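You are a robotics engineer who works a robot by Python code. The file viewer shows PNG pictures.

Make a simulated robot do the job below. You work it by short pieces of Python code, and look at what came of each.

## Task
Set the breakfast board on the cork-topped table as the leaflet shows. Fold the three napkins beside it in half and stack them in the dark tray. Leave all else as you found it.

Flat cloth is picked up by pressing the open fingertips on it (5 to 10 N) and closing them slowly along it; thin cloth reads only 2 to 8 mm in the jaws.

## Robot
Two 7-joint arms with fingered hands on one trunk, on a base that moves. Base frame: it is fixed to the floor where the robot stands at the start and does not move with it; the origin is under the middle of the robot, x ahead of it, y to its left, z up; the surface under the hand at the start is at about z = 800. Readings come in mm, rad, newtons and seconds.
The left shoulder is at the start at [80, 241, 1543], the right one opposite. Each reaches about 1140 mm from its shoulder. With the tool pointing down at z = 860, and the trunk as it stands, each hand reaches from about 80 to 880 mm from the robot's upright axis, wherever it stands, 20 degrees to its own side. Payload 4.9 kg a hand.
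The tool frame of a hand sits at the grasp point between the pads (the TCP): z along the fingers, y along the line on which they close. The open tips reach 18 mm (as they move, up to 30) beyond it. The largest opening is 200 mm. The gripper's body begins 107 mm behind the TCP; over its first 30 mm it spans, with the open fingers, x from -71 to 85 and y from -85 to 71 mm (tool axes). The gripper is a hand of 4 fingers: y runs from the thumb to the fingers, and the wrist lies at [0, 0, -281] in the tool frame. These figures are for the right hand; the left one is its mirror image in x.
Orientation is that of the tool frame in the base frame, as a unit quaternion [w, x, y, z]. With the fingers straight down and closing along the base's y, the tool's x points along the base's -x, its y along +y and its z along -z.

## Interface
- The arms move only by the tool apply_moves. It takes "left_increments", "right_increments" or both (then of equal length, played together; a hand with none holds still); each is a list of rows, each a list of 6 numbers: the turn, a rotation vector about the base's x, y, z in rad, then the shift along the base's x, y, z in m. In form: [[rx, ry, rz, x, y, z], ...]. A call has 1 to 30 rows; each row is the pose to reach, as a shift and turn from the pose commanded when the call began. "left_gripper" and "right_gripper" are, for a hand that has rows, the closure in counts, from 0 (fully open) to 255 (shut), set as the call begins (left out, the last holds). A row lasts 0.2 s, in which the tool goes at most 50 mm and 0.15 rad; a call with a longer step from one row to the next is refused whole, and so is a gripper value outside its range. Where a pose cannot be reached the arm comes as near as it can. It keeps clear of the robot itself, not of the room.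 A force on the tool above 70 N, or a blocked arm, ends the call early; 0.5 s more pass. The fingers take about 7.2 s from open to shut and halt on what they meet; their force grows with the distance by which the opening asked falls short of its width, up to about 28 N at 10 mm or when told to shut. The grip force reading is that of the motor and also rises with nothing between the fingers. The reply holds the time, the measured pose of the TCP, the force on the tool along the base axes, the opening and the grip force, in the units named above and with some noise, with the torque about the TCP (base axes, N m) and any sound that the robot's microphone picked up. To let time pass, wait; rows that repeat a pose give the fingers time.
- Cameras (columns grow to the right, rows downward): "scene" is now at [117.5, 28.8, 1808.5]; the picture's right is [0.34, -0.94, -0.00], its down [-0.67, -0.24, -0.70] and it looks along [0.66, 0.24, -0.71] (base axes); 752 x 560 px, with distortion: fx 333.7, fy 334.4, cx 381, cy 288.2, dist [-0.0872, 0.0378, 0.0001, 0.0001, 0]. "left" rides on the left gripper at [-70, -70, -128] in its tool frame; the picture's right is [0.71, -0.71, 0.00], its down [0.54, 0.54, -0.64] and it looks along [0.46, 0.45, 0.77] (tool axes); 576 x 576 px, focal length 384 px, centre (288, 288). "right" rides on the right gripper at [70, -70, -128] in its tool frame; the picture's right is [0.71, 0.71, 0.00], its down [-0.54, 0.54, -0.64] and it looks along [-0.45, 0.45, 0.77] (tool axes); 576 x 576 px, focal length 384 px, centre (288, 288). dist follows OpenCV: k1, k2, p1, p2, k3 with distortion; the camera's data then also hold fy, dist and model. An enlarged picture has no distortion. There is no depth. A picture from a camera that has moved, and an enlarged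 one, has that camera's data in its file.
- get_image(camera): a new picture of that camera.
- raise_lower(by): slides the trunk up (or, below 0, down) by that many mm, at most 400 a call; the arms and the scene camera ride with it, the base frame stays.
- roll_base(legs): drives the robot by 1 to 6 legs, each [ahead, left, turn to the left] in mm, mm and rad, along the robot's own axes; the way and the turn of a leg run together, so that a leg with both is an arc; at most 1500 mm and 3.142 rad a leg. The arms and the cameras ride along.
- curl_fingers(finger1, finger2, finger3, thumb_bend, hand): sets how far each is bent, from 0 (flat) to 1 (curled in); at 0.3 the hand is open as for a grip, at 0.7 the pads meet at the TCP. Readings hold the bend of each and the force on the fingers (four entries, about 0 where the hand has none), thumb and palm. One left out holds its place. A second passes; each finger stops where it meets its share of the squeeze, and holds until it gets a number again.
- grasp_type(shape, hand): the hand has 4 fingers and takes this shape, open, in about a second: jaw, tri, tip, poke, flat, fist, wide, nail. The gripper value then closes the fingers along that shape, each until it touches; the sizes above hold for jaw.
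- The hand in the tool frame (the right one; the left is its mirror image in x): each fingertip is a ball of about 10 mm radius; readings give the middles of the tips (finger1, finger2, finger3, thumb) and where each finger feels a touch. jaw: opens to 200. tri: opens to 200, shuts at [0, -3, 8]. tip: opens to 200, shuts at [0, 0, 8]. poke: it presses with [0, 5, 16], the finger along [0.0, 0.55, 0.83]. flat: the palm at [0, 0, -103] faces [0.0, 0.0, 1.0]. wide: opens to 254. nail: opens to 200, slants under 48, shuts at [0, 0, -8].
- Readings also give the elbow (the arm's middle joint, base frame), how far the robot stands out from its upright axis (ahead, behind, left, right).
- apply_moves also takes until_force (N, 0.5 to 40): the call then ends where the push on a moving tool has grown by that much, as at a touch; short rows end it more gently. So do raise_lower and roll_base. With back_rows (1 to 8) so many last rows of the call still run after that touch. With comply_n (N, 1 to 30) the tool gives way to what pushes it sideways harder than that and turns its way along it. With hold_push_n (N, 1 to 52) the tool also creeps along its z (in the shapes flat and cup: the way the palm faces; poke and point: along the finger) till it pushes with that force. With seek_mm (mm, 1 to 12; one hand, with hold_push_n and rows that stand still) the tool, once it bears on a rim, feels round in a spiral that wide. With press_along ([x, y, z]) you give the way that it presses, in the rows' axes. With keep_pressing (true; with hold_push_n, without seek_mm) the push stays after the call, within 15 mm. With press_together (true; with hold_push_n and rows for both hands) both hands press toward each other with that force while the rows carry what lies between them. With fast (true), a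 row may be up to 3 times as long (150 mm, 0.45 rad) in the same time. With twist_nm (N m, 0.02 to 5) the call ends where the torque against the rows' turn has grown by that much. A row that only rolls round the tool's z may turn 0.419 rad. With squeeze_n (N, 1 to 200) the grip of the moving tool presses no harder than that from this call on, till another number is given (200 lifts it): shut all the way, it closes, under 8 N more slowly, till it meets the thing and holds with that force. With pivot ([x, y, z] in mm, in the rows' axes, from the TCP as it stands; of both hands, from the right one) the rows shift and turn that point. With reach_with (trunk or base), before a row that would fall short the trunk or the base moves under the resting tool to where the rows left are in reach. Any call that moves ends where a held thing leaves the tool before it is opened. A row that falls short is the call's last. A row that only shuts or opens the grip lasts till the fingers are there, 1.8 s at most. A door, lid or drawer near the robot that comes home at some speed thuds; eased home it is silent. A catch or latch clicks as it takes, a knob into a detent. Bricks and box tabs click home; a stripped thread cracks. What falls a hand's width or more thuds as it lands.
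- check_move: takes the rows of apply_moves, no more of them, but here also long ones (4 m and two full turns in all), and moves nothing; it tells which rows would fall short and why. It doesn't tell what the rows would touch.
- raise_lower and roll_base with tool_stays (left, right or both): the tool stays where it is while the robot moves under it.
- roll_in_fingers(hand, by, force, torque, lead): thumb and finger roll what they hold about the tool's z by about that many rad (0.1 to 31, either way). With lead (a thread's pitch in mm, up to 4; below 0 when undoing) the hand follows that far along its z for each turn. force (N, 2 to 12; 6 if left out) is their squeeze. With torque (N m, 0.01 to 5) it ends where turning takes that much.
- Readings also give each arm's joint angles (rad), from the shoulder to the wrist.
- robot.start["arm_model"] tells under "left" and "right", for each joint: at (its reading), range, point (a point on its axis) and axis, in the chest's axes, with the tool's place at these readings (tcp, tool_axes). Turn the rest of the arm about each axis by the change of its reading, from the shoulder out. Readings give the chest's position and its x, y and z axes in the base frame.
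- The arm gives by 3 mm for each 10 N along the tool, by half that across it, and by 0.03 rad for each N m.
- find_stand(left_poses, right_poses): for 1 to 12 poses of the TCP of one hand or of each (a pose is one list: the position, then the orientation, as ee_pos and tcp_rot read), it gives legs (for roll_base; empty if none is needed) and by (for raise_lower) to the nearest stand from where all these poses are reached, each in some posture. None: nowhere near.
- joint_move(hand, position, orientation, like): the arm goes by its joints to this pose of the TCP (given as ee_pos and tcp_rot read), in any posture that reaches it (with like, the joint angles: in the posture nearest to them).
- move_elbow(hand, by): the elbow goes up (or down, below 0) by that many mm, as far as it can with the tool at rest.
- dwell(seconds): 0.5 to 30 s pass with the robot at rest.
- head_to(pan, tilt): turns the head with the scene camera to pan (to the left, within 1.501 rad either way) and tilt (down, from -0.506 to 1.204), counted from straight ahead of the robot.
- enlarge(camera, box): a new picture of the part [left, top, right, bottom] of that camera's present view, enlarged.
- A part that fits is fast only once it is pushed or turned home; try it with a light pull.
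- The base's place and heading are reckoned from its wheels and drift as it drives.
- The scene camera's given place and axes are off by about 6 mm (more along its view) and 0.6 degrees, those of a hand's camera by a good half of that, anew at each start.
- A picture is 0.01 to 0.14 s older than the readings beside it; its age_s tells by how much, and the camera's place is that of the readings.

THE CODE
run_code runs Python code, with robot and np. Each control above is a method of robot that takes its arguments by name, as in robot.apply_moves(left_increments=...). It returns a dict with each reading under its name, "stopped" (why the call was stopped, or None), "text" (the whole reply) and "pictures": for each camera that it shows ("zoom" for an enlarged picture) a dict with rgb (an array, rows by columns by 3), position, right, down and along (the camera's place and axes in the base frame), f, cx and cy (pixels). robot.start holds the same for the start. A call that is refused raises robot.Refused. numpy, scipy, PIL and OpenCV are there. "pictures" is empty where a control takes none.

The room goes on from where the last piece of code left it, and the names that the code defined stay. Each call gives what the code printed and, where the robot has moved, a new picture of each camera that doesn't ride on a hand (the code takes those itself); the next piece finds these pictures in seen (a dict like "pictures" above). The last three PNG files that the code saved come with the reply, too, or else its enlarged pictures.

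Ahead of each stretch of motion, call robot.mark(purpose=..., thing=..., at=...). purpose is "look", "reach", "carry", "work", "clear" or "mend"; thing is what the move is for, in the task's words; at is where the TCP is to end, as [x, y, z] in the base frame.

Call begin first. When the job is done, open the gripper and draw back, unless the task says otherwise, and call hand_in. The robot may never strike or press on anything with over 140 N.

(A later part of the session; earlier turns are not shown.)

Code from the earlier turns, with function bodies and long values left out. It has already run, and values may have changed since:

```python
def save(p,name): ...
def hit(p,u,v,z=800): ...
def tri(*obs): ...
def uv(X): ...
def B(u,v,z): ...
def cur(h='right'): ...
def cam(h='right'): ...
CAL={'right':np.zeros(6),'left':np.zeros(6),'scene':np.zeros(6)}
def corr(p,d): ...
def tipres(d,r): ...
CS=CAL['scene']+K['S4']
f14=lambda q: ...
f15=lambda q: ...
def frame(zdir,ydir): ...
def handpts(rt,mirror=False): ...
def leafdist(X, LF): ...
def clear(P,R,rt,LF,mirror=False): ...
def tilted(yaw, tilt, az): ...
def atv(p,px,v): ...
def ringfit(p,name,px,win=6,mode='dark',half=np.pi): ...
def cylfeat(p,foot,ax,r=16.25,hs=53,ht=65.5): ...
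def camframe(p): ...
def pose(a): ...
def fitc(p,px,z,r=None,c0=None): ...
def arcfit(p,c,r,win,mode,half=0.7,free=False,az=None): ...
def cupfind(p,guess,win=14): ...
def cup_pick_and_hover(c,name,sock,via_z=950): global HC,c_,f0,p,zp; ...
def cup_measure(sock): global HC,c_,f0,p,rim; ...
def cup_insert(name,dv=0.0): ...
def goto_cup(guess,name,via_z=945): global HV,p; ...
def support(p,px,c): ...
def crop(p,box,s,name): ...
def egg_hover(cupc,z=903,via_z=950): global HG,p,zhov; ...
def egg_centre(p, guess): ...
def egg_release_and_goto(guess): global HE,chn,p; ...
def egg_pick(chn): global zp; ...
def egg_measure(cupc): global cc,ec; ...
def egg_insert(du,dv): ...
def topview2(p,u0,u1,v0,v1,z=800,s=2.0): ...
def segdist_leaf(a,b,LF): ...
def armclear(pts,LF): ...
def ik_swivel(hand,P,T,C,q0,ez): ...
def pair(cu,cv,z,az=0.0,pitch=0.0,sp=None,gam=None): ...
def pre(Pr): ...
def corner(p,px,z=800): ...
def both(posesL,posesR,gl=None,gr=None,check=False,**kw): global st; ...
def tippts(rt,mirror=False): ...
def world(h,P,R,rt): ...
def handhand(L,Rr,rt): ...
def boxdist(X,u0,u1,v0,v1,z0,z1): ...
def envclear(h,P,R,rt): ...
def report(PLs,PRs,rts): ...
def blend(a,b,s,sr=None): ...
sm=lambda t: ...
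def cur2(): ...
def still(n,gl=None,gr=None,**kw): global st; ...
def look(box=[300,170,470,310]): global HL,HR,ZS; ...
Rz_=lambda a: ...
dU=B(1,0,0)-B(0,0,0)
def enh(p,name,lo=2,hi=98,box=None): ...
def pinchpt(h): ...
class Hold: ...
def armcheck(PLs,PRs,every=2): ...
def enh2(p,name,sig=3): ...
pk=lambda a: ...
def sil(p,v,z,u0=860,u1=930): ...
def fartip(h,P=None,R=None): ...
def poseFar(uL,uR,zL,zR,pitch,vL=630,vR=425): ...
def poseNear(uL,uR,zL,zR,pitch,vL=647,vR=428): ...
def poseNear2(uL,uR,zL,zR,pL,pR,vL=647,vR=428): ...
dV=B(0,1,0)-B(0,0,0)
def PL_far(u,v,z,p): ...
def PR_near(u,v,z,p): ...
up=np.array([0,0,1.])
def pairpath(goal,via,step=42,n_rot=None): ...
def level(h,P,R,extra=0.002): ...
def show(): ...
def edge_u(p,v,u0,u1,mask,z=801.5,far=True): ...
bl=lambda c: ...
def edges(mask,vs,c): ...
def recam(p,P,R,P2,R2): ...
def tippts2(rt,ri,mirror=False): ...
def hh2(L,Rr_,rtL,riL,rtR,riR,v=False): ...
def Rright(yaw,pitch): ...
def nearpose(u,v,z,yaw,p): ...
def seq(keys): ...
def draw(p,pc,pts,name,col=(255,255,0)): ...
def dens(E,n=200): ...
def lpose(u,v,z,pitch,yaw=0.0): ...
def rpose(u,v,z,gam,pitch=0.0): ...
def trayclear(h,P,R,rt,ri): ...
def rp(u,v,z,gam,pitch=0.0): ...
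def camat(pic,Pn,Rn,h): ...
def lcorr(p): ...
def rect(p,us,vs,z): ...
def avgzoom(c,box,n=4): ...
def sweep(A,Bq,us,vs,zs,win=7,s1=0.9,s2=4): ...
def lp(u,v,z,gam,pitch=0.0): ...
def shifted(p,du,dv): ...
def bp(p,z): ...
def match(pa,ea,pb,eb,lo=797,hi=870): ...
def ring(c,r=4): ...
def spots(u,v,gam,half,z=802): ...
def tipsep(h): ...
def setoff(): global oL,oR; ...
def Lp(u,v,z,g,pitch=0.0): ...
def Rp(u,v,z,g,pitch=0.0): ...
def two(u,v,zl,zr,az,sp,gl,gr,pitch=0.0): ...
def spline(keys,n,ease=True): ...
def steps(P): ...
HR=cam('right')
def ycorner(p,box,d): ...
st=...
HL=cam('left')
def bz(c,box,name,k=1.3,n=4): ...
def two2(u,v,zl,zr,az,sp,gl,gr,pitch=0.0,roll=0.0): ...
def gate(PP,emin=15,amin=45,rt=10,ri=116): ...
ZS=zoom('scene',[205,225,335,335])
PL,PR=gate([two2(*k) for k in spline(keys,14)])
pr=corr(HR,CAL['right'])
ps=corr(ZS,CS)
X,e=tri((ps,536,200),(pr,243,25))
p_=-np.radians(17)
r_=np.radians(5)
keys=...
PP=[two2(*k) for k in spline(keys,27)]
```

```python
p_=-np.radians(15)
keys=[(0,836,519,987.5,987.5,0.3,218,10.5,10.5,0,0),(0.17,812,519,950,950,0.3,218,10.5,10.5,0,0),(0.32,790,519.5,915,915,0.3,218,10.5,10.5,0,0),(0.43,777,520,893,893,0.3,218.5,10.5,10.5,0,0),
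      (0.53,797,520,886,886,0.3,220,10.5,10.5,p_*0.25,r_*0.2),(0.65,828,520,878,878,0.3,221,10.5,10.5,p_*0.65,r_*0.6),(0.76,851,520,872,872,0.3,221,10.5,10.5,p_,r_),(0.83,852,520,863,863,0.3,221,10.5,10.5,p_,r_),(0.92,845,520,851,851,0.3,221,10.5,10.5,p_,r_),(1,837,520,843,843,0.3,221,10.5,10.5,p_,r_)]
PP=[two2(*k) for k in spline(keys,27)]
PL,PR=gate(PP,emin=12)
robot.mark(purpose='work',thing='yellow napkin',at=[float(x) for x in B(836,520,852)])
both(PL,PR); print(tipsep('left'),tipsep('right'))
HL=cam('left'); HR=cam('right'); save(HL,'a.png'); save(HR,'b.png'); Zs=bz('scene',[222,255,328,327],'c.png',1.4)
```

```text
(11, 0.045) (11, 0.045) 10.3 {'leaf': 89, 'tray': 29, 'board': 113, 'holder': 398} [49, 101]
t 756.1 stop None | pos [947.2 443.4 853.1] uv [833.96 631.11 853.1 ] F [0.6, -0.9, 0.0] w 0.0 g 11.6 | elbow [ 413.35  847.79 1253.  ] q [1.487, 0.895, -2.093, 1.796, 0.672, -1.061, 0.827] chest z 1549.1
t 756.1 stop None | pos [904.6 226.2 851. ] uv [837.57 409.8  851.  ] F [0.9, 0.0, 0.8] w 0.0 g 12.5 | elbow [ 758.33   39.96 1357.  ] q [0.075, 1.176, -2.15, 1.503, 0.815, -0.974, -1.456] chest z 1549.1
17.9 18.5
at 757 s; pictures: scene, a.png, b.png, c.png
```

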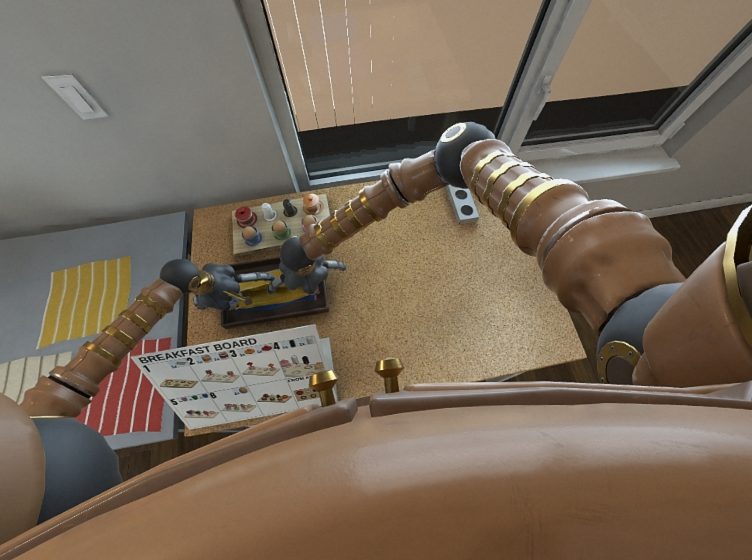

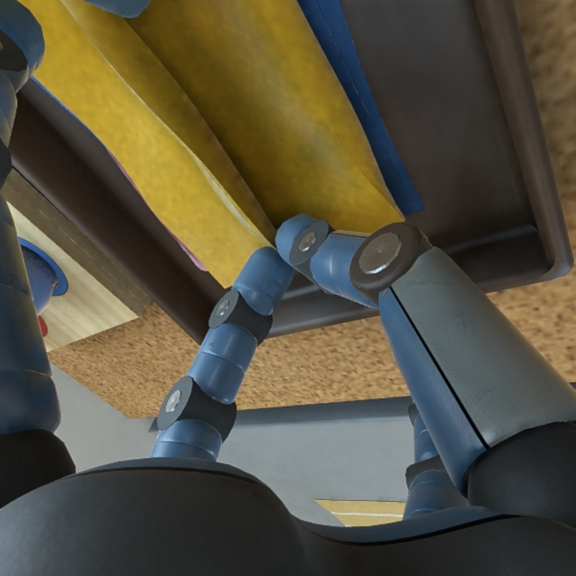

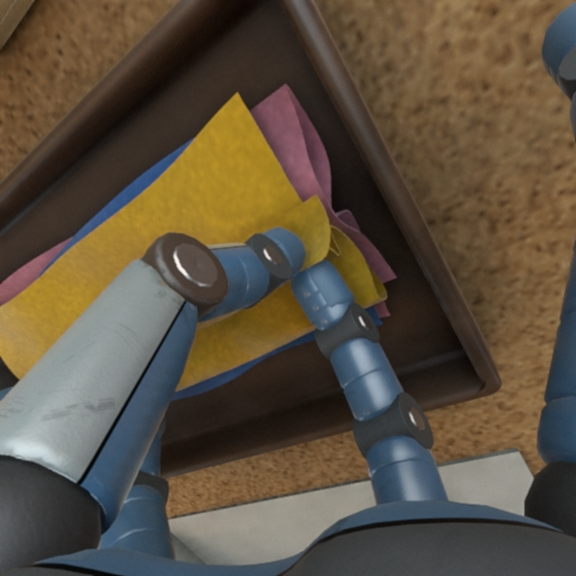

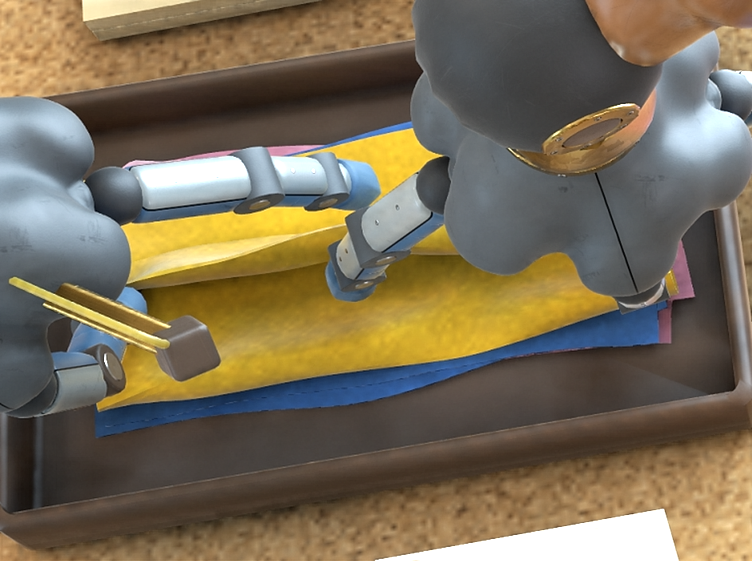

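```python
Zl=bz('left',[0,0,330,330],'a.png'); Zr=bz('right',[200,130,410,340],'b.png')
pz=corr(Zs,CS); pL=shifted(Zl,4,4); prz=corr(Zr,CAL['right']); pr=corr(HR,CAL['right']); pl_=shifted(HL,4,4)
print('fold'); 
for a in [(97,408),(200,397),(340,373),(480,352),(600,315),(678,292)]: print(a,[uv(hit(pz,*a,z)).round().tolist() for z in (815,822,830)])
X,e=tri((pz,678,292),(pr,387,297)); print(uv(X).round(1),e)
X,e=tri((pz,97,408),(pl_,405,220)); print(uv(X).round(1),e)
print('bottom edge')
for a in [(238,92),(190,143),(130,203),(70,250),(0,308)]: print(a,[uv(hit(pr,*a,z)).round().tolist() for z in (822,828,836)])
for a in [(222,288),(160,220),(120,160),(40,80)]: print(a,[uv(hit(pl_,*a,z)).round().tolist() for z in (815,825,835)])
for a in [(310,149),(410,128)]: print(a,[uv(hit(pz,*a,z)).round().tolist() for z in (815,825,835)])
print(uv(pinchpt('left')).round(1),uv(pinchpt('right')).round(1))
```

```text
fold
(97, 408) [[798.0, 651.0, 815.0], [795.0, 648.0, 822.0], [791.0, 645.0, 830.0]]
(200, 397) [[794.0, 606.0, 815.0], [791.0, 603.0, 822.0], [788.0, 600.0, 830.0]]
(340, 373) [[793.0, 543.0, 815.0], [790.0, 541.0, 822.0], [787.0, 539.0, 830.0]]
(480, 352) [[791.0, 481.0, 815.0], [788.0, 479.0, 822.0], [785.0, 477.0, 830.0]]
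(600, 315) [[799.0, 426.0, 815.0], [795.0, 425.0, 822.0], [792.0, 423.0, 830.0]]
(678, 292) [[803.0, 390.0, 815.0], [800.0, 389.0, 822.0], [796.0, 388.0, 830.0]]
[799.3 388.7 822.9] [0.1, 0.1]
[791.7 645.4 828.9] [0.0, 0.0]
bottom edge
(238, 92) [[908.0, 397.0, 822.0], [907.0, 395.0, 828.0], [906.0, 392.0, 836.0]]
(190, 143) [[905.0, 427.0, 822.0], [904.0, 424.0, 828.0], [903.0, 420.0, 836.0]]
(130, 203) [[901.0, 473.0, 822.0], [900.0, 469.0, 828.0], [900.0, 462.0, 836.0]]
(70, 250) [[901.0, 526.0, 822.0], [901.0, 519.0, 828.0], [900.0, 510.0, 836.0]]
(0, 308) [[900.0, 609.0, 822.0], [900.0, 599.0, 828.0], [899.0, 586.0, 836.0]]
(222, 288) [[916.0, 655.0, 815.0], [905.0, 649.0, 825.0], [894.0, 643.0, 835.0]]
(160, 220) [[916.0, 600.0, 815.0], [905.0, 598.0, 825.0], [894.0, 595.0, 835.0]]
(120, 160) [[908.0, 565.0, 815.0], [898.0, 565.0, 825.0], [887.0, 564.0, 835.0]]
(40, 80) [[912.0, 520.0, 815.0], [902.0, 523.0, 825.0], [891.0, 525.0, 835.0]]
(310, 149) [[909.0, 550.0, 815.0], [903.0, 547.0, 825.0], [898.0, 544.0, 835.0]]
(410, 128) [[911.0, 503.0, 815.0], [905.0, 501.0, 825.0], [900.0, 498.0, 835.0]]
[835.5 630.5 843.9] [838.  409.8 843.2]
at 757 s; pictures: a.png, b.png
```

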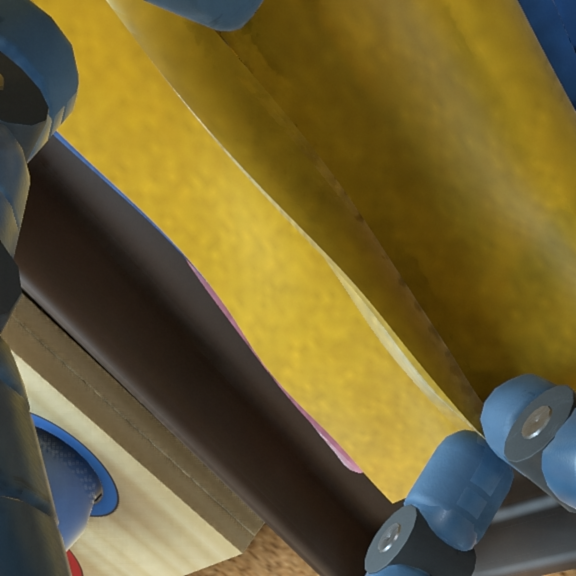

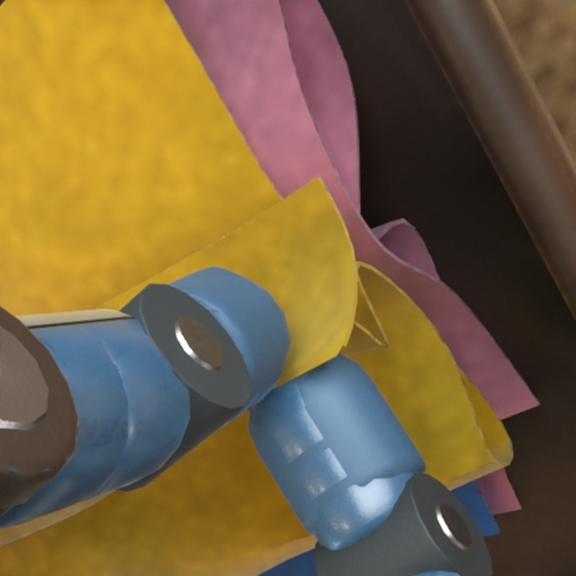

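```python
Zs2=bz('scene',[240,275,290,305],'c.png',1.4,6); pz2=corr(Zs2,CS)
print(uv(pL['position']).round(),uv(pz2['position']).round(),uv(pr['position']).round())
Zl2=bz('left',[20,0,220,200],'a.png',1.4,4); pL2=shifted(Zl2,4,4)
Zr2=bz('right',[140,260,340,460],'b.png',1.3,4); pr2=corr(Zr2,CAL['right'])
```

```text
[750. 563. 969.] [ 366.  271. 1784.] [883. 345. 984.]
at 757 s; pictures: c.png, a.png, b.png
```

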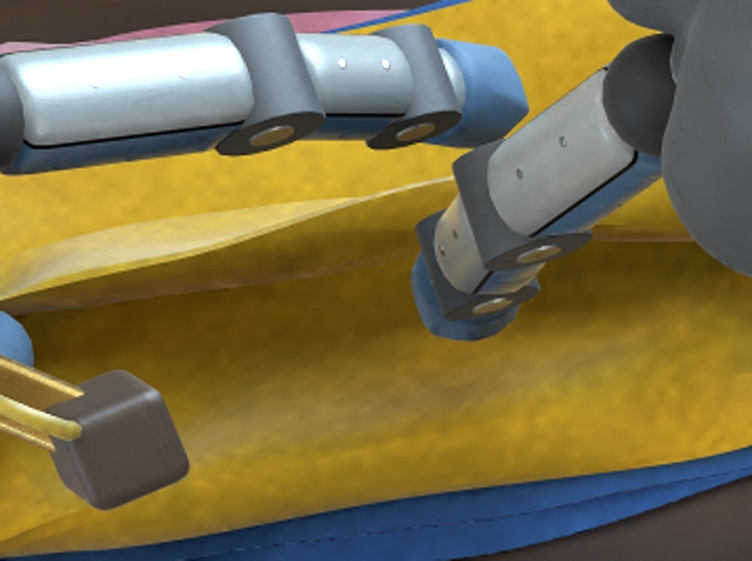

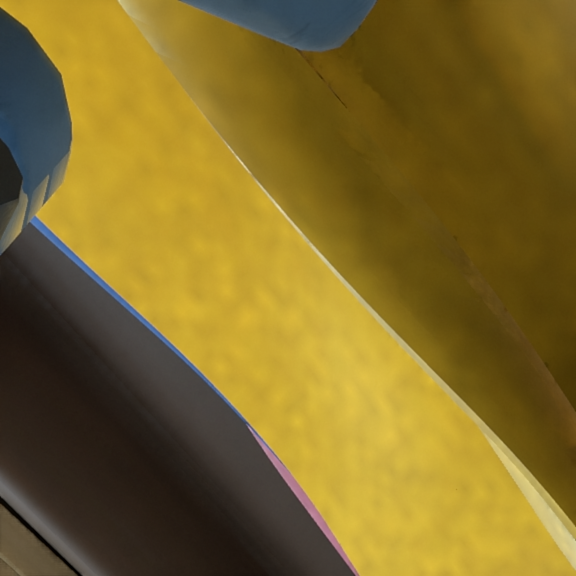

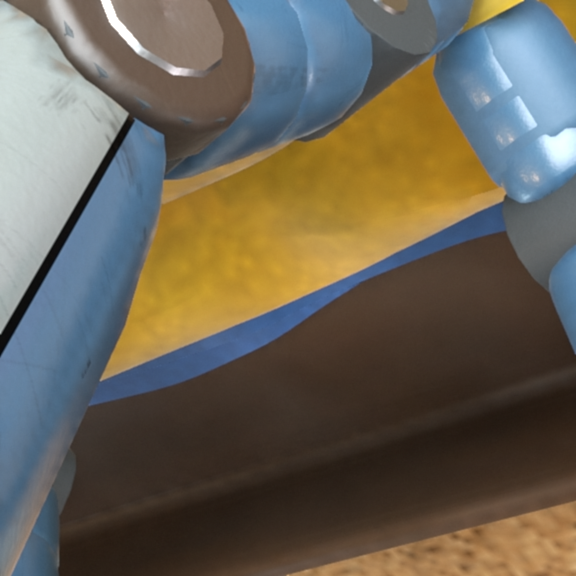

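```python
print('dark line'); match(pL2,[(560,390),(500,305),(440,225),(380,148),(320,75)],pz2,[(20,315),(100,301),(200,285),(300,272),(410,255),(600,240),(690,238)],810,880)
print('crest'); match(pL2,[(560,510),(480,420),(400,342),(320,255),(240,163),(180,88),(130,15)],pz2,[(0,300),(80,278),(160,260),(230,243),(300,221),(370,198),(450,178)],810,890)
print('hem edge'); match(pL2,[(565,565),(530,500),(495,445)],pz2,[(0,272),(50,240),(100,226),(170,214),(240,206),(320,201)],800,880)
for a in [(100,226),(170,214),(240,206),(320,201),(370,196),(450,176)]: print(a,[uv(hit(pz2,*a,z)).round().tolist() for z in (820,828,836)])
print('right strip'); match(pr2,[(165,200),(220,178),(280,150)],pz2,[(410,255),(600,240),(690,238),(750,236)],810,880)
for a in [(320,178),(250,215),(180,260),(110,303)]: print(a,[uv(hit(prz,*a,z)).round().tolist() for z in (820,828,836)])
```

```text
dark line
(560, 390) [[846.0, 579.0, 825.0]]
(500, 305) [[845.0, 566.0, 826.0]]
(440, 225) [[842.0, 554.0, 832.0], [843.0, 554.0, 829.0]]
(380, 148) [[841.0, 544.0, 834.0]]
(320, 75) [[837.0, 536.0, 841.0]]
crest
(560, 510) [[844.0, 589.0, 845.0]]
(480, 420) [[845.0, 574.0, 846.0], [846.0, 574.0, 844.0]]
(400, 342) [[845.0, 562.0, 848.0]]
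(320, 255) [[849.0, 549.0, 845.0]]
(240, 163) [[851.0, 537.0, 844.0]]
(180, 88) [[851.0, 529.0, 844.0]]
(130, 15) []
hem edge
(565, 565) [[864.0, 601.0, 827.0]]
(530, 500) [[868.0, 591.0, 819.0]]
(495, 445) [[868.0, 581.0, 817.0], [868.0, 581.0, 816.0]]
(100, 226) [[868.0, 611.0, 820.0], [863.0, 608.0, 828.0], [859.0, 605.0, 836.0]]
(170, 214) [[867.0, 596.0, 820.0], [863.0, 593.0, 828.0], [859.0, 590.0, 836.0]]
(240, 206) [[866.0, 581.0, 820.0], [862.0, 578.0, 828.0], [858.0, 576.0, 836.0]]
(320, 201) [[864.0, 564.0, 820.0], [860.0, 561.0, 828.0], [856.0, 559.0, 836.0]]
(370, 196) [[863.0, 553.0, 820.0], [859.0, 551.0, 828.0], [855.0, 548.0, 836.0]]
(450, 176) [[865.0, 535.0, 820.0], [860.0, 533.0, 828.0], [856.0, 531.0, 836.0]]
right strip
(165, 200) [[832.0, 480.0, 836.0], [832.0, 480.0, 836.0]]
(220, 178) [[830.0, 469.0, 834.0]]
(280, 150) []
(320, 178) [[857.0, 392.0, 820.0], [858.0, 390.0, 828.0], [860.0, 388.0, 836.0]]
(250, 215) [[858.0, 406.0, 820.0], [859.0, 403.0, 828.0], [860.0, 400.0, 836.0]]
(180, 260) [[857.0, 421.0, 820.0], [859.0, 417.0, 828.0], [860.0, 413.0, 836.0]]
(110, 303) [[857.0, 437.0, 820.0], [859.0, 432.0, 828.0], [860.0, 428.0, 836.0]]
at 757 s; pictures: none, as the robot has not moved
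```

```python
setoff()
p8=-np.radians(8); r4=np.radians(4)
keys=[(0,836.7,520.2,843.9,843.2,0.6,220.7,10.5,10.5,p_,r_),(0.14,827,520,885,885,0.5,219.5,10.5,10.5,p_*0.7,r4),(0.27,803,520,918,918,0.3,219,10.5,10.5,p8,r4),(0.36,780,520,920,920,0.3,219,10.5,10.5,p8,r4),(0.47,772,520,893,893,0.3,219,10.5,10.5,p8,r4),
      (0.58,799,520,883,883,0.3,220,10.5,10.5,p8,r4),(0.70,827,520,868,868,0.3,221,10.5,10.5,p8,r4),(0.79,840,520,858,858,0.3,221,10.5,10.5,p8,r4),(0.85,840,520,850,850,0.3,221,10.5,10.5,p8,r4),(0.93,832,520,841,838,0.3,220,10.5,10.5,p8,r4),(1,823,520,836,832,0.3,218.5,10.5,10.5,p8,r4)]
K=spline(keys,28); print(max(k[0]+k[2] for k in K[13:]))
PP=[two2(*k) for k in K]
print(trayclear('left',*PP[-1][0],10,116),trayclear('right',*PP[-1][1],10,116))
for h,(P,R) in (('left',PP[-1][0]),('right',PP[-1][1])): print(h,[uv(P+R@np.array(t)).round() for t in st[h+'_fingertips']])
PL,PR=gate(PP,emin=12)
robot.mark(purpose='mend',thing='yellow napkin',at=[float(x) for x in B(823,520,843)])
both(PL,PR); print(tipsep('left'),tipsep('right'))
HL=cam('left'); HR=cam('right'); save(HL,'a.png'); save(HR,'b.png'); Zs=bz('scene',[222,255,328,327],'c.png',1.4)
```

```text
1699.3204604959205
[34.6, 81.8, 139.1, 35.8] [31.5, 77.8, 27.2, 148.2]
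left [array([843., 517., 850.]), array([831., 631., 837.]), array([802., 742., 828.]), array([814., 627., 835.])]
right [array([846., 297., 829.]), array([815., 408., 831.]), array([805., 525., 839.]), array([832., 413., 833.])]
(14, 0.023) (14, 0.023) 11.5 {'leaf': 65, 'tray': 27, 'board': 112, 'holder': 399} [54, 106]
t 762.7 stop None | pos [935.4 444.3 845.2] uv [822.23 629.53 845.2 ] F [-0.1, -1.3, -0.3] w 0.0 g 12.1 | elbow [ 440.24  846.37 1258.  ] q [1.408, 0.908, -2.058, 1.747, 0.775, -1.157, 0.801] chest z 1548.7
t 762.7 stop None | pos [891.6 229.9 840.2] uv [824.09 410.71 840.2 ] F [1.3, -0.5, 1.1] w 0.0 g 12.1 | elbow [ 756.66   47.78 1353.  ] q [0.058, 1.166, -2.124, 1.436, 0.993, -0.956, -1.604] chest z 1548.7
17.9 18.5
at 763 s; pictures: scene, a.png, b.png, c.png
```

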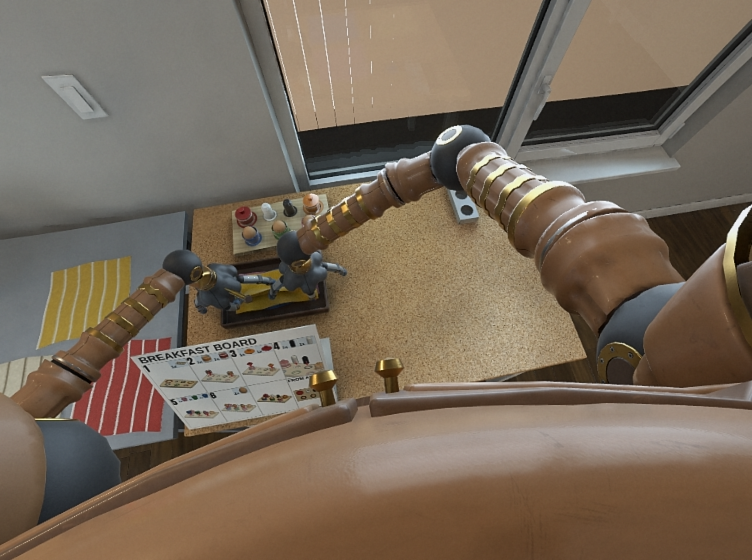

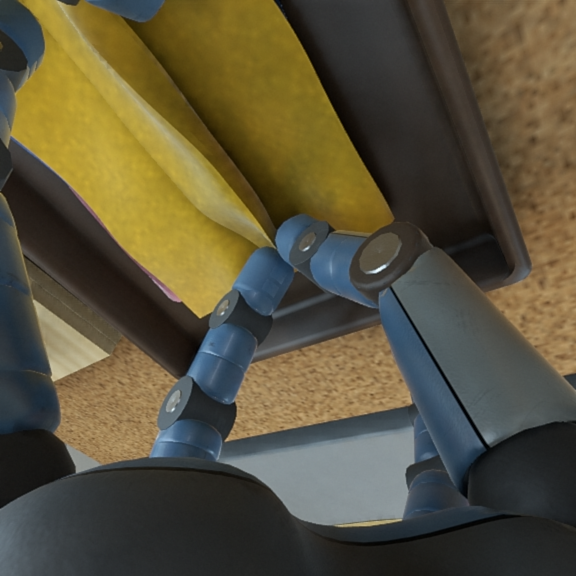

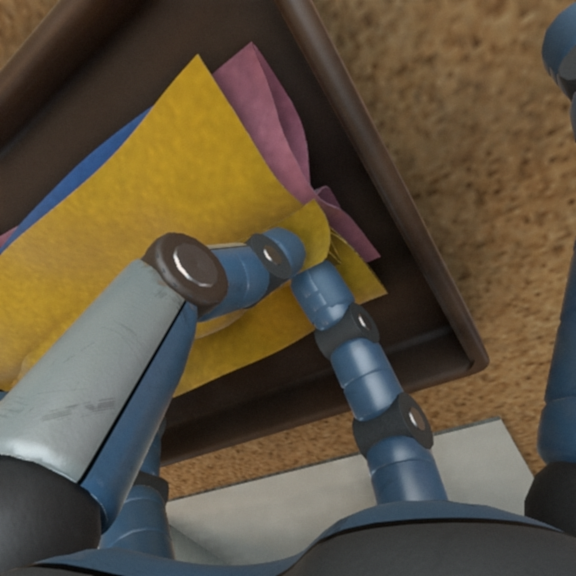

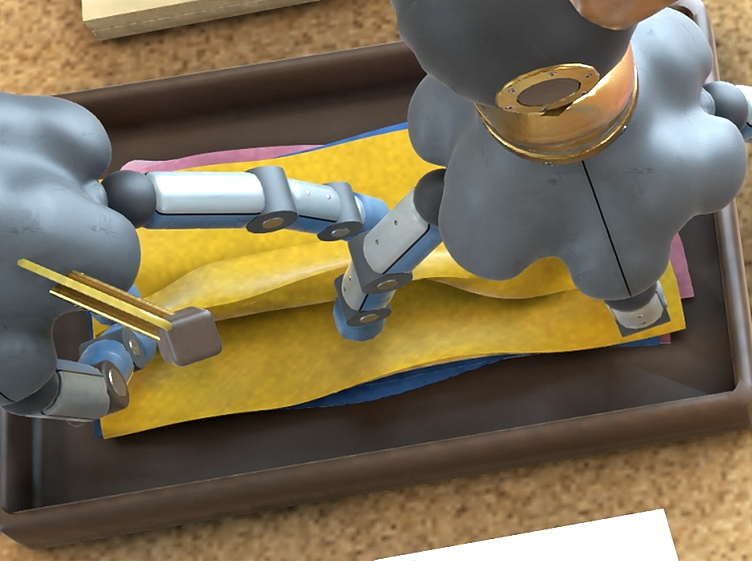

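```python
pz=corr(Zs,CS); pr=corr(HR,CAL['right']); pl_=shifted(HL,4,4)
print('fold'); 
for a in [(104,437),(200,418),(300,402),(400,370),(500,354),(600,348),(685,329)]: print(a,[uv(hit(pz,*a,z)).round().tolist() for z in (812,820)])
X,e=tri((pz,685,329),(pr,387,292)); print(uv(X).round(1),e)
print('bottom edge')
for a in [(198,54),(150,110),(90,178),(0,252)]: print(a,[uv(hit(pr,*a,z)).round().tolist() for z in (822,828,836)])
for a in [(200,318),(130,255),(70,188),(20,145)]: print(a,[uv(hit(pl_,*a,z)).round().tolist() for z in (815,825,835)])
print('hem edge'); match(pl_,[(235,232),(195,205),(150,155),(110,108),(70,65)],pz,[(150,300),(180,277),(210,263),(270,257),(310,245),(345,238)],805,850)
print(uv(pinchpt('left')).round(1),uv(pinchpt('right')).round(1))
Zs2=bz('scene',[236,272,304,316],'c.png',1.4,5); Zl=bz('left',[0,0,330,330],'a.png')
```

```text
fold
(104, 437) [[785.0, 649.0, 812.0], [781.0, 646.0, 820.0]]
(200, 418) [[785.0, 607.0, 812.0], [782.0, 604.0, 820.0]]
(300, 402) [[784.0, 562.0, 812.0], [781.0, 560.0, 820.0]]
(400, 370) [[791.0, 517.0, 812.0], [787.0, 515.0, 820.0]]
(500, 354) [[790.0, 472.0, 812.0], [786.0, 471.0, 820.0]]
(600, 348) [[784.0, 428.0, 812.0], [780.0, 426.0, 820.0]]
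(685, 329) [[785.0, 389.0, 812.0], [782.0, 388.0, 820.0]]
[784.1 388.4 814.6] [0.1, 0.1]
bottom edge
(198, 54) [[907.0, 397.0, 822.0], [907.0, 395.0, 828.0], [905.0, 392.0, 836.0]]
(150, 110) [[905.0, 424.0, 822.0], [904.0, 421.0, 828.0], [903.0, 417.0, 836.0]]
(90, 178) [[901.0, 466.0, 822.0], [900.0, 461.0, 828.0], [899.0, 455.0, 836.0]]
(0, 252) [[902.0, 539.0, 822.0], [902.0, 531.0, 828.0], [901.0, 521.0, 836.0]]
(200, 318) [[913.0, 656.0, 815.0], [903.0, 650.0, 825.0], [892.0, 644.0, 835.0]]
(130, 255) [[915.0, 601.0, 815.0], [905.0, 599.0, 825.0], [894.0, 596.0, 835.0]]
(70, 188) [[910.0, 558.0, 815.0], [900.0, 558.0, 825.0], [890.0, 559.0, 835.0]]
(20, 145) [[912.0, 532.0, 815.0], [902.0, 534.0, 825.0], [892.0, 536.0, 835.0]]
hem edge
(235, 232) [[843.0, 613.0, 830.0]]
(195, 205) [[856.0, 596.0, 820.0]]
(150, 155) [[847.0, 568.0, 835.0]]
(110, 108) [[856.0, 546.0, 822.0], [857.0, 546.0, 820.0]]
(70, 65) [[849.0, 531.0, 834.0]]
[822.6 629.1 835.9] [823.6 410.5 832.4]
at 763 s; pictures: c.png, a.png
```

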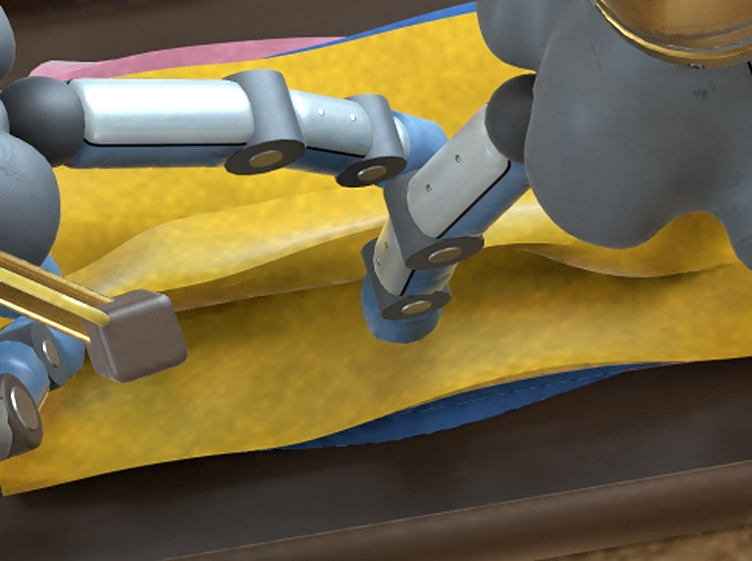

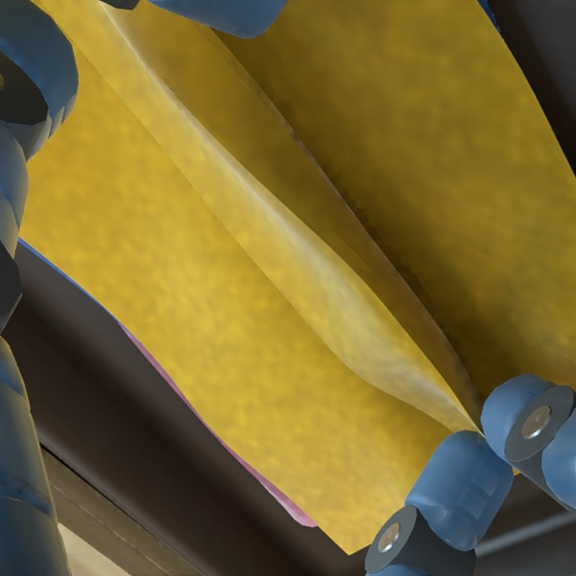

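```python
setoff()
keys=[(0,823.1,519.8,835.9,832.4,0.3,218.6,10.5,10.5,p8,r4),(0.5,845,521,838,835,0.3,219,10.5,10.5,p8,r4),(1,867,522.5,838,837,0.3,219,10.5,10.5,p8,r4)]
PP=[two2(*k) for k in spline(keys,10)]
print(trayclear('left',*PP[-1][0],10,116),trayclear('right',*PP[-1][1],10,116))
PL,PR=gate(PP,emin=12)
robot.mark(purpose='work',thing='yellow napkin',at=[float(x) for x in B(867,522,846)])
both(PL,PR); print(tipsep('left'),tipsep('right'))
HL=cam('left'); HR=cam('right'); save(HL,'a.png'); save(HR,'b.png'); Zs=bz('scene',[222,250,328,322],'c.png',1.4)
```

```text
[67.4, 44.3, 142.1, 39.0] [66.2, 41.7, 31.3, 146.2]
(5, 0.007) (5, 0.005) 12.3 {'leaf': 126, 'tray': 27, 'board': 83, 'holder': 396} [59, 122]
t 765.0 stop None | pos [978.8 438.4 847.6] uv [865.91 632.81 847.6 ] F [-1.0, 0.2, -0.1] w 0.0 g 11.7 | elbow [ 476.06  836.62 1261.  ] q [1.304, 0.906, -1.967, 1.644, 0.826, -1.154, 0.773] chest z 1549.7
t 765.0 stop None | pos [935.5 223.  844.4] uv [868.46 413.12 844.4 ] F [-0.4, 0.8, -0.7] w 0.0 g 11.8 | elbow [ 757.58   53.09 1356.  ] q [0.045, 1.169, -2.087, 1.328, 1.072, -0.929, -1.731] chest z 1549.7
17.9 18.5
at 768 s; pictures: scene, a.png, b.png, c.png
```

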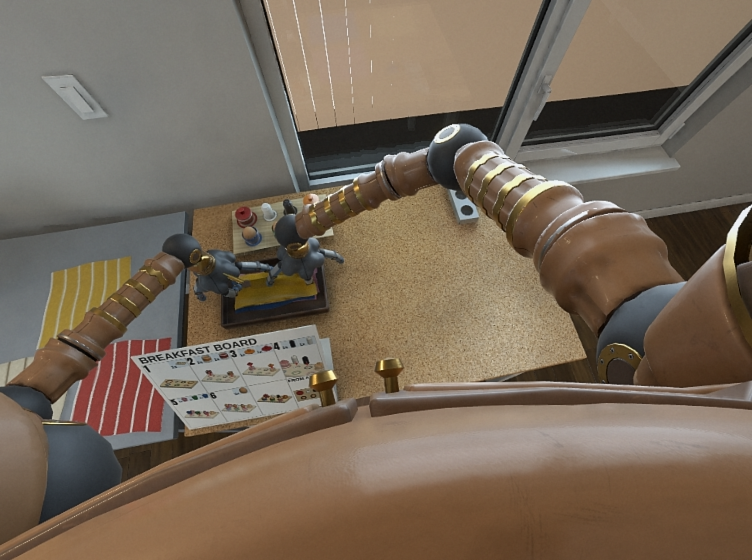

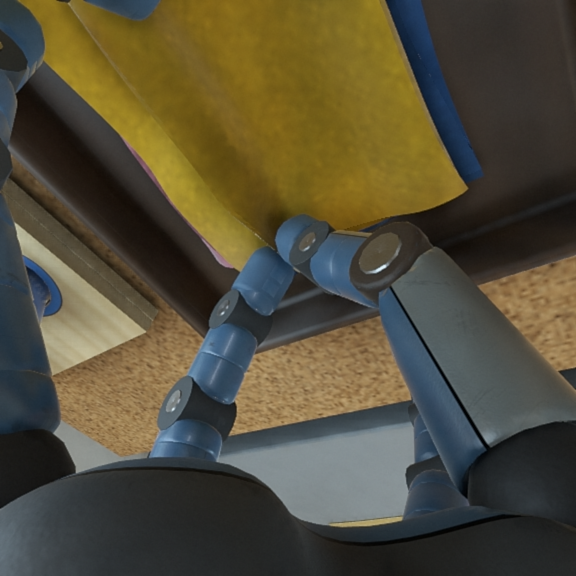

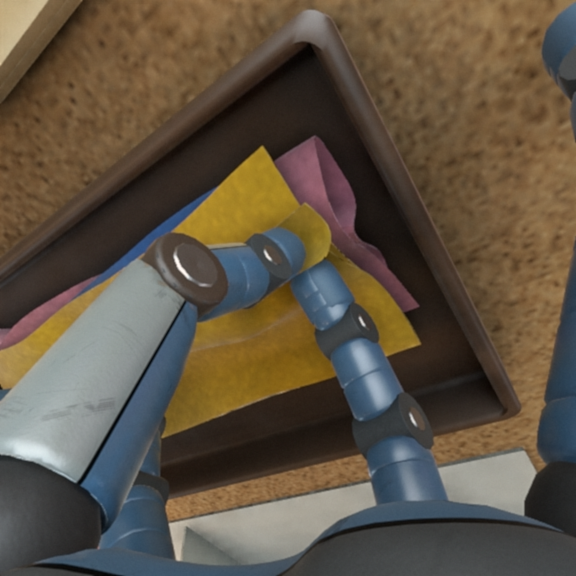

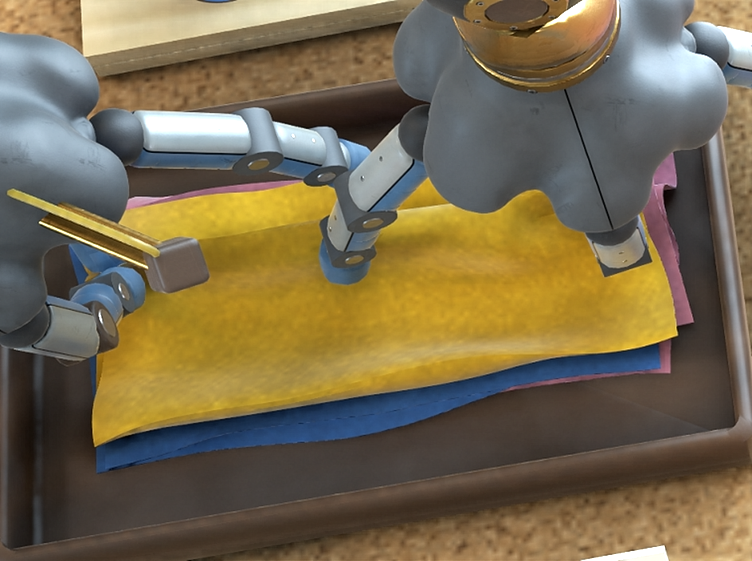

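```python
pz=corr(Zs,CS); pr=corr(HR,CAL['right']); pl_=shifted(HL,4,4)
print('fold'); 
for a in [(95,447),(200,422),(300,406),(400,388),(500,368),(600,352),(677,335)]: print(a,[uv(hit(pz,*a,z)).round().tolist() for z in (812,820)])
X,e=tri((pz,677,335),(pr,421,345)); print(uv(X).round(1),e)
X,e=tri((pz,95,447),(pl_,468,188)); print(uv(X).round(1),e)
print('bottom edge')
for a in [(263,145),(215,188),(160,240),(80,296),(0,352)]: print(a,[uv(hit(pr,*a,z)).round().tolist() for z in (822,828,836)])
print('top corner',[uv(hit(pr,304,203,z)).round().tolist() for z in (822,828,836)])
print('boundary'); match(pl_,[(255,233),(215,197),(180,150),(140,98),(100,50),(80,18)],pz,[(130,255),(200,241),(260,230),(320,221),(400,210),(450,204)],805,870)
print(uv(pinchpt('left')).round(1),uv(pinchpt('right')).round(1))
Zs2=bz('scene',[236,266,304,310],'c.png',1.4,5); Zl=bz('left',[0,0,330,330],'a.png'); Zr=bz('right',[170,130,410,370],'b.png')
```

```text
fold
(95, 447) [[798.0, 653.0, 812.0], [794.0, 650.0, 820.0]]
(200, 422) [[801.0, 606.0, 812.0], [797.0, 604.0, 820.0]]
(300, 406) [[800.0, 562.0, 812.0], [796.0, 559.0, 820.0]]
(400, 388) [[800.0, 517.0, 812.0], [796.0, 515.0, 820.0]]
(500, 368) [[800.0, 472.0, 812.0], [797.0, 470.0, 820.0]]
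(600, 352) [[799.0, 426.0, 812.0], [796.0, 425.0, 820.0]]
(677, 335) [[801.0, 391.0, 812.0], [797.0, 390.0, 820.0]]
[795.2 389.3 824.6] [0.0, 0.0]
[794.9 650.5 819.9] [0.6, 0.6]
bottom edge
(263, 145) [[915.0, 399.0, 822.0], [916.0, 397.0, 828.0], [916.0, 395.0, 836.0]]
(215, 188) [[912.0, 427.0, 822.0], [913.0, 424.0, 828.0], [914.0, 420.0, 836.0]]
(160, 240) [[907.0, 467.0, 822.0], [908.0, 462.0, 828.0], [909.0, 456.0, 836.0]]
(80, 296) [[906.0, 532.0, 822.0], [907.0, 525.0, 828.0], [908.0, 515.0, 836.0]]
(0, 352) [[905.0, 621.0, 822.0], [906.0, 611.0, 828.0], [907.0, 596.0, 836.0]]
top corner [[887.0, 399.0, 822.0], [889.0, 397.0, 828.0], [891.0, 394.0, 836.0]]
boundary
(255, 233) [[888.0, 627.0, 816.0]]
(215, 197) [[861.0, 590.0, 868.0]]
(180, 150) [[871.0, 574.0, 851.0]]
(140, 98) [[874.0, 555.0, 844.0]]
(100, 50) [[869.0, 540.0, 853.0]]
(80, 18) [[876.0, 529.0, 839.0]]
[866.3 632.4 838.3] [868.  412.9 836.6]
at 777 s; pictures: c.png, a.png, b.png
```

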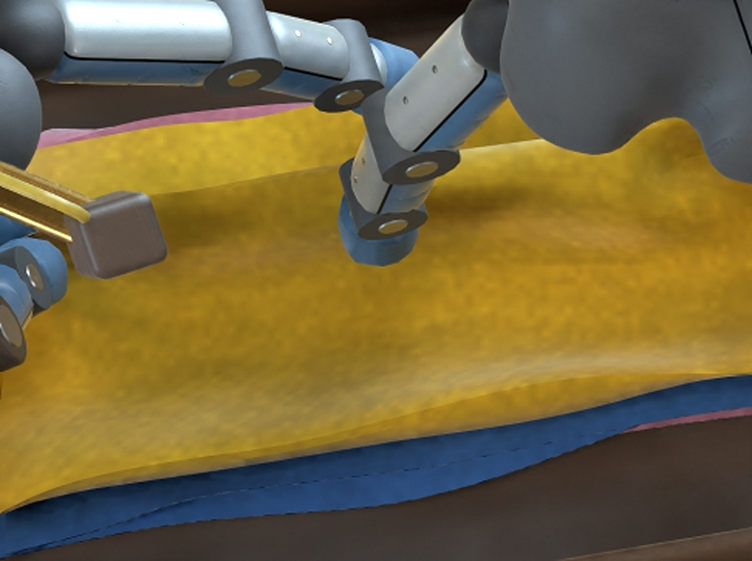

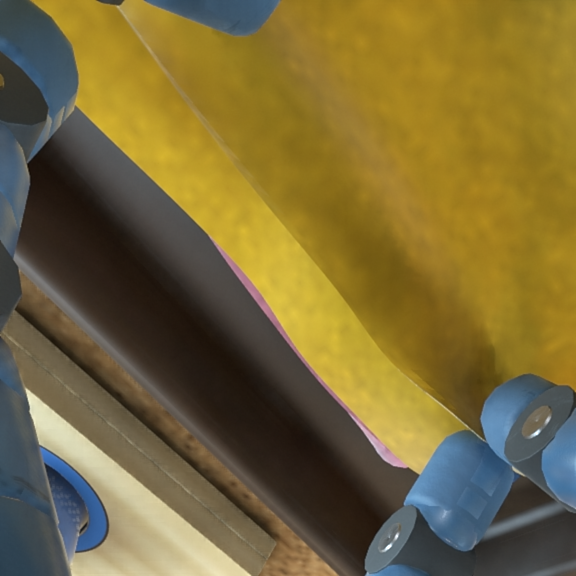

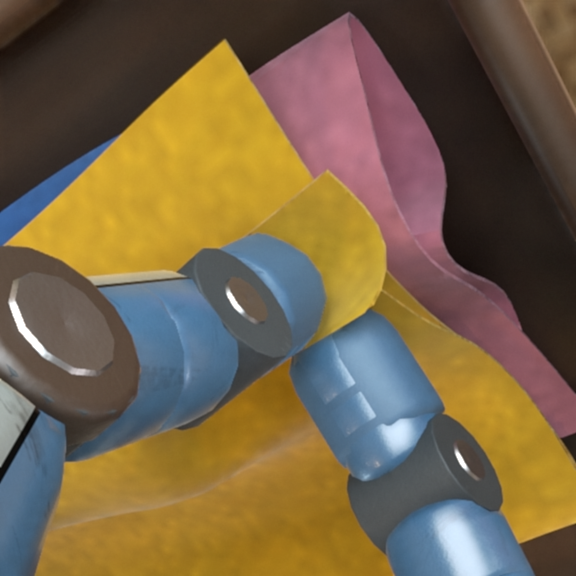

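```python
setoff()
def shiftpose(p,du,dv,dz): return (p[0]+dU*du+dV*dv+up*dz,p[1])
cL,cR=cur('left'),cur('right'); cg,sg=np.cos(np.radians(10.5)),np.sin(np.radians(10.5))
PP=[(shiftpose(cL,-s*cg,-s*sg,0),shiftpose(cR,-s*cg,-s*sg,0)) for s in (2,4.5,6.5,7,7,7,7)]
print(trayclear('left',*PP[-1][0],17,146),trayclear('right',*PP[-1][1],17,146))
PL,PR=gate(PP,emin=12,rt=17,ri=146)
robot.mark(purpose='work',thing='yellow napkin',at=[float(x) for x in B(860,521,846)])
both(PL,PR,gl=238,gr=238); print(tipsep('left'),tipsep('right'))
for h in ('left','right'):
    P,R=cur(h); print(h,[uv(P+R@np.array(t)).round() for t in st[h+'_fingertips']])
Zs2=bz('scene',[222,250,328,322],'c.png',1.4,4); Zl=bz('left',[120,100,420,400],'a.png'); Zr=bz('right',[170,110,410,350],'b.png')
```

```text
[58.9, 45.1, 118.9, 38.9] [57.5, 41.8, 28.3, 123.1]
(2, 0.0) (2, 0.0) 11.7 {'leaf': 160, 'tray': 28, 'board': 81, 'holder': 396} [73, 156]
t 782.2 stop None | pos [972.  438.3 847.1] uv [859.28 631.29 847.1 ] F [0.0, -0.3, 0.2] w 14.1 g 0.1 | elbow [ 470.75  837.53 1260.  ] q [1.319, 0.902, -1.979, 1.66, 0.817, -1.155, 0.778] chest z 1549.6
t 782.2 stop None | pos [928.2 223.2 844.4] uv [861.28 411.79 844.4 ] F [0.1, 0.2, -0.1] w 12.2 g 0.0 | elbow [ 758.76   52.32 1359.  ] q [0.047, 1.178, -2.103, 1.351, 1.065, -0.923, -1.703] chest z 1549.6
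32.0 32.5
left [array([884., 489., 873.]), array([876., 634., 841.]), array([832., 773., 845.]), array([845., 628., 837.])]
right [array([885., 268., 851.]), array([846., 410., 834.]), array([832., 554., 863.]), array([878., 415., 837.])]
at 782 s; pictures: scene, c.png, a.png, b.png
```

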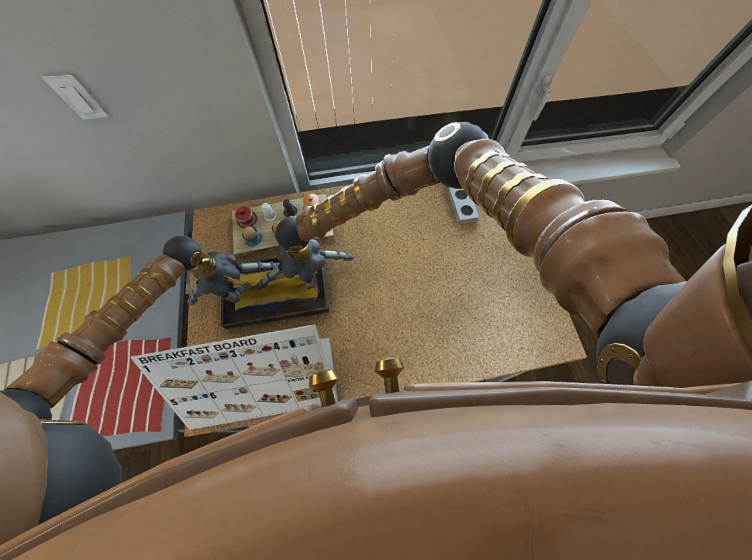

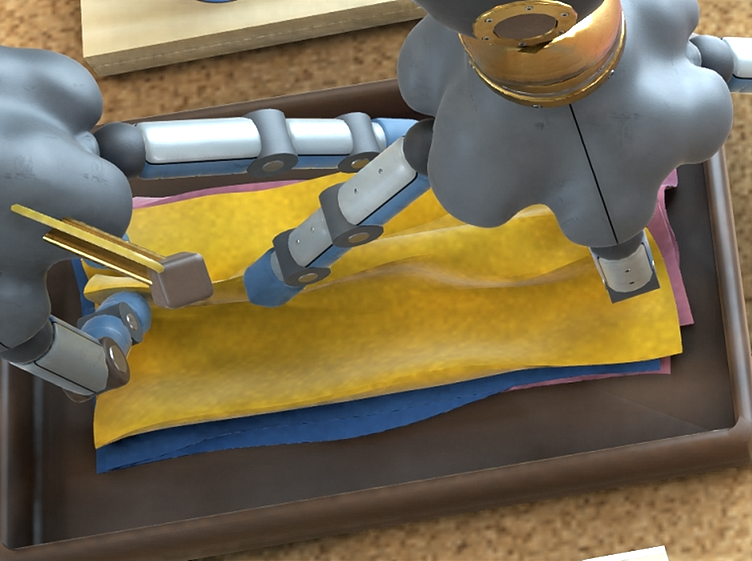

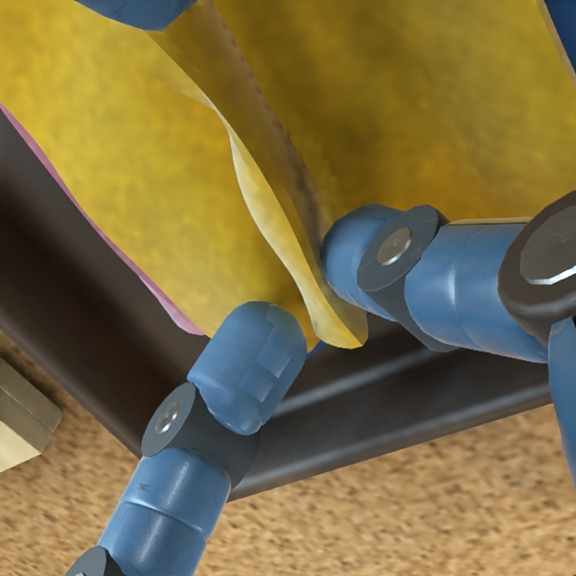

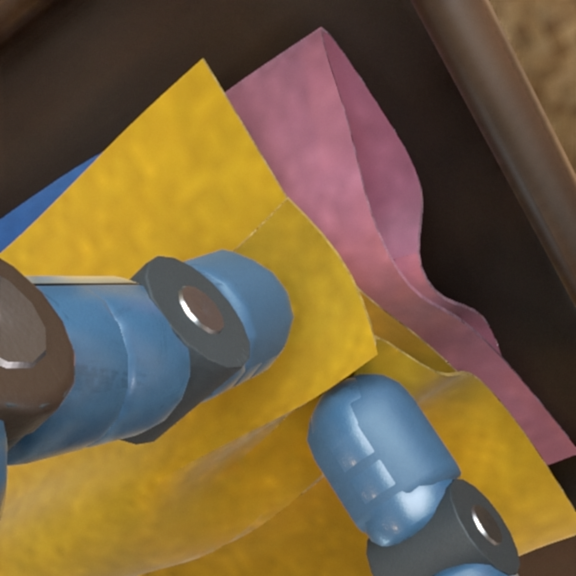

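```python
pz=corr(Zs2,CS); pL=shifted(Zl,4,4); prz=corr(Zr,CAL['right'])
print('right corner',[uv(hit(prz,288,198,z)).round().tolist() for z in (820,826,832)],'edge',[uv(hit(prz,235,248,z)).round().tolist() for z in (820,826,832)])
print('right crest',[uv(hit(prz,377,350,z)).round().tolist() for z in (822,830,838)])
print('bottom corner',[uv(hit(prz,204,58,z)).round().tolist() for z in (822,828)])
print('hem edge scene',[[uv(hit(pz,*a,z)).round().tolist() for z in (822,830)] for a in [(545,207),(440,226),(390,238),(300,256),(230,275)]])
print('pleat scene',[[uv(hit(pz,*a,z)).round().tolist() for z in (822,830)] for a in [(590,256),(500,286),(420,268),(340,280),(230,303),(160,305)]])
print('fold',[[uv(hit(pz,*a,z)).round().tolist() for z in (818,)] for a in [(95,447),(300,406),(500,372),(682,352)]])
X,e=tri((pz,88,298),(pL,360,345)); print('left crest end',uv(X).round(1),e)
print([[uv(hit(pL,*a,z)).round().tolist() for z in (820,830,840)] for a in [(360,345),(322,343),(290,275),(240,190),(215,105),(160,60)]])
Zs3=bz('scene',[226,278,262,305],'c.png',1.4,6); Zl2=bz('left',[220,170,340,300],'a.png',1.4,5); HL=cam('left'); save(HL,'b.png')
```

```text
right corner [[887.0, 400.0, 820.0], [888.0, 398.0, 826.0], [889.0, 396.0, 832.0]] edge [[884.0, 414.0, 820.0], [885.0, 412.0, 826.0], [887.0, 409.0, 832.0]]
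right crest [[854.0, 402.0, 822.0], [858.0, 400.0, 830.0], [861.0, 397.0, 838.0]]
bottom corner [[913.0, 398.0, 822.0], [914.0, 396.0, 828.0]]
hem edge scene [[[872.0, 442.0, 822.0], [868.0, 440.0, 830.0]], [[872.0, 490.0, 822.0], [868.0, 489.0, 830.0]], [[870.0, 513.0, 822.0], [866.0, 511.0, 830.0]], [[869.0, 555.0, 822.0], [865.0, 552.0, 830.0]], [[866.0, 587.0, 822.0], [862.0, 584.0, 830.0]]]
pleat scene [[[843.0, 424.0, 822.0], [839.0, 423.0, 830.0]], [[836.0, 466.0, 822.0], [832.0, 464.0, 830.0]], [[853.0, 501.0, 822.0], [849.0, 499.0, 830.0]], [[854.0, 537.0, 822.0], [850.0, 535.0, 830.0]], [[852.0, 587.0, 822.0], [848.0, 585.0, 830.0]], [[857.0, 619.0, 822.0], [853.0, 616.0, 830.0]]]
fold [[[795.0, 651.0, 818.0]], [[797.0, 560.0, 818.0]], [[796.0, 471.0, 818.0]], [[789.0, 389.0, 818.0]]]
left crest end [851.1 637.3 856.1] [1.4, 1.4]
[[[872.0, 661.0, 820.0], [867.0, 654.0, 830.0], [861.0, 648.0, 840.0]], [[881.0, 656.0, 820.0], [875.0, 650.0, 830.0], [869.0, 643.0, 840.0]], [[876.0, 633.0, 820.0], [870.0, 629.0, 830.0], [865.0, 624.0, 840.0]], [[873.0, 608.0, 820.0], [867.0, 605.0, 830.0], [862.0, 602.0, 840.0]], [[865.0, 589.0, 820.0], [860.0, 587.0, 830.0], [855.0, 586.0, 840.0]], [[869.0, 575.0, 820.0], [864.0, 574.0, 830.0], [858.0, 574.0, 840.0]]]
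at 782 s; pictures: c.png, a.png, b.png
```

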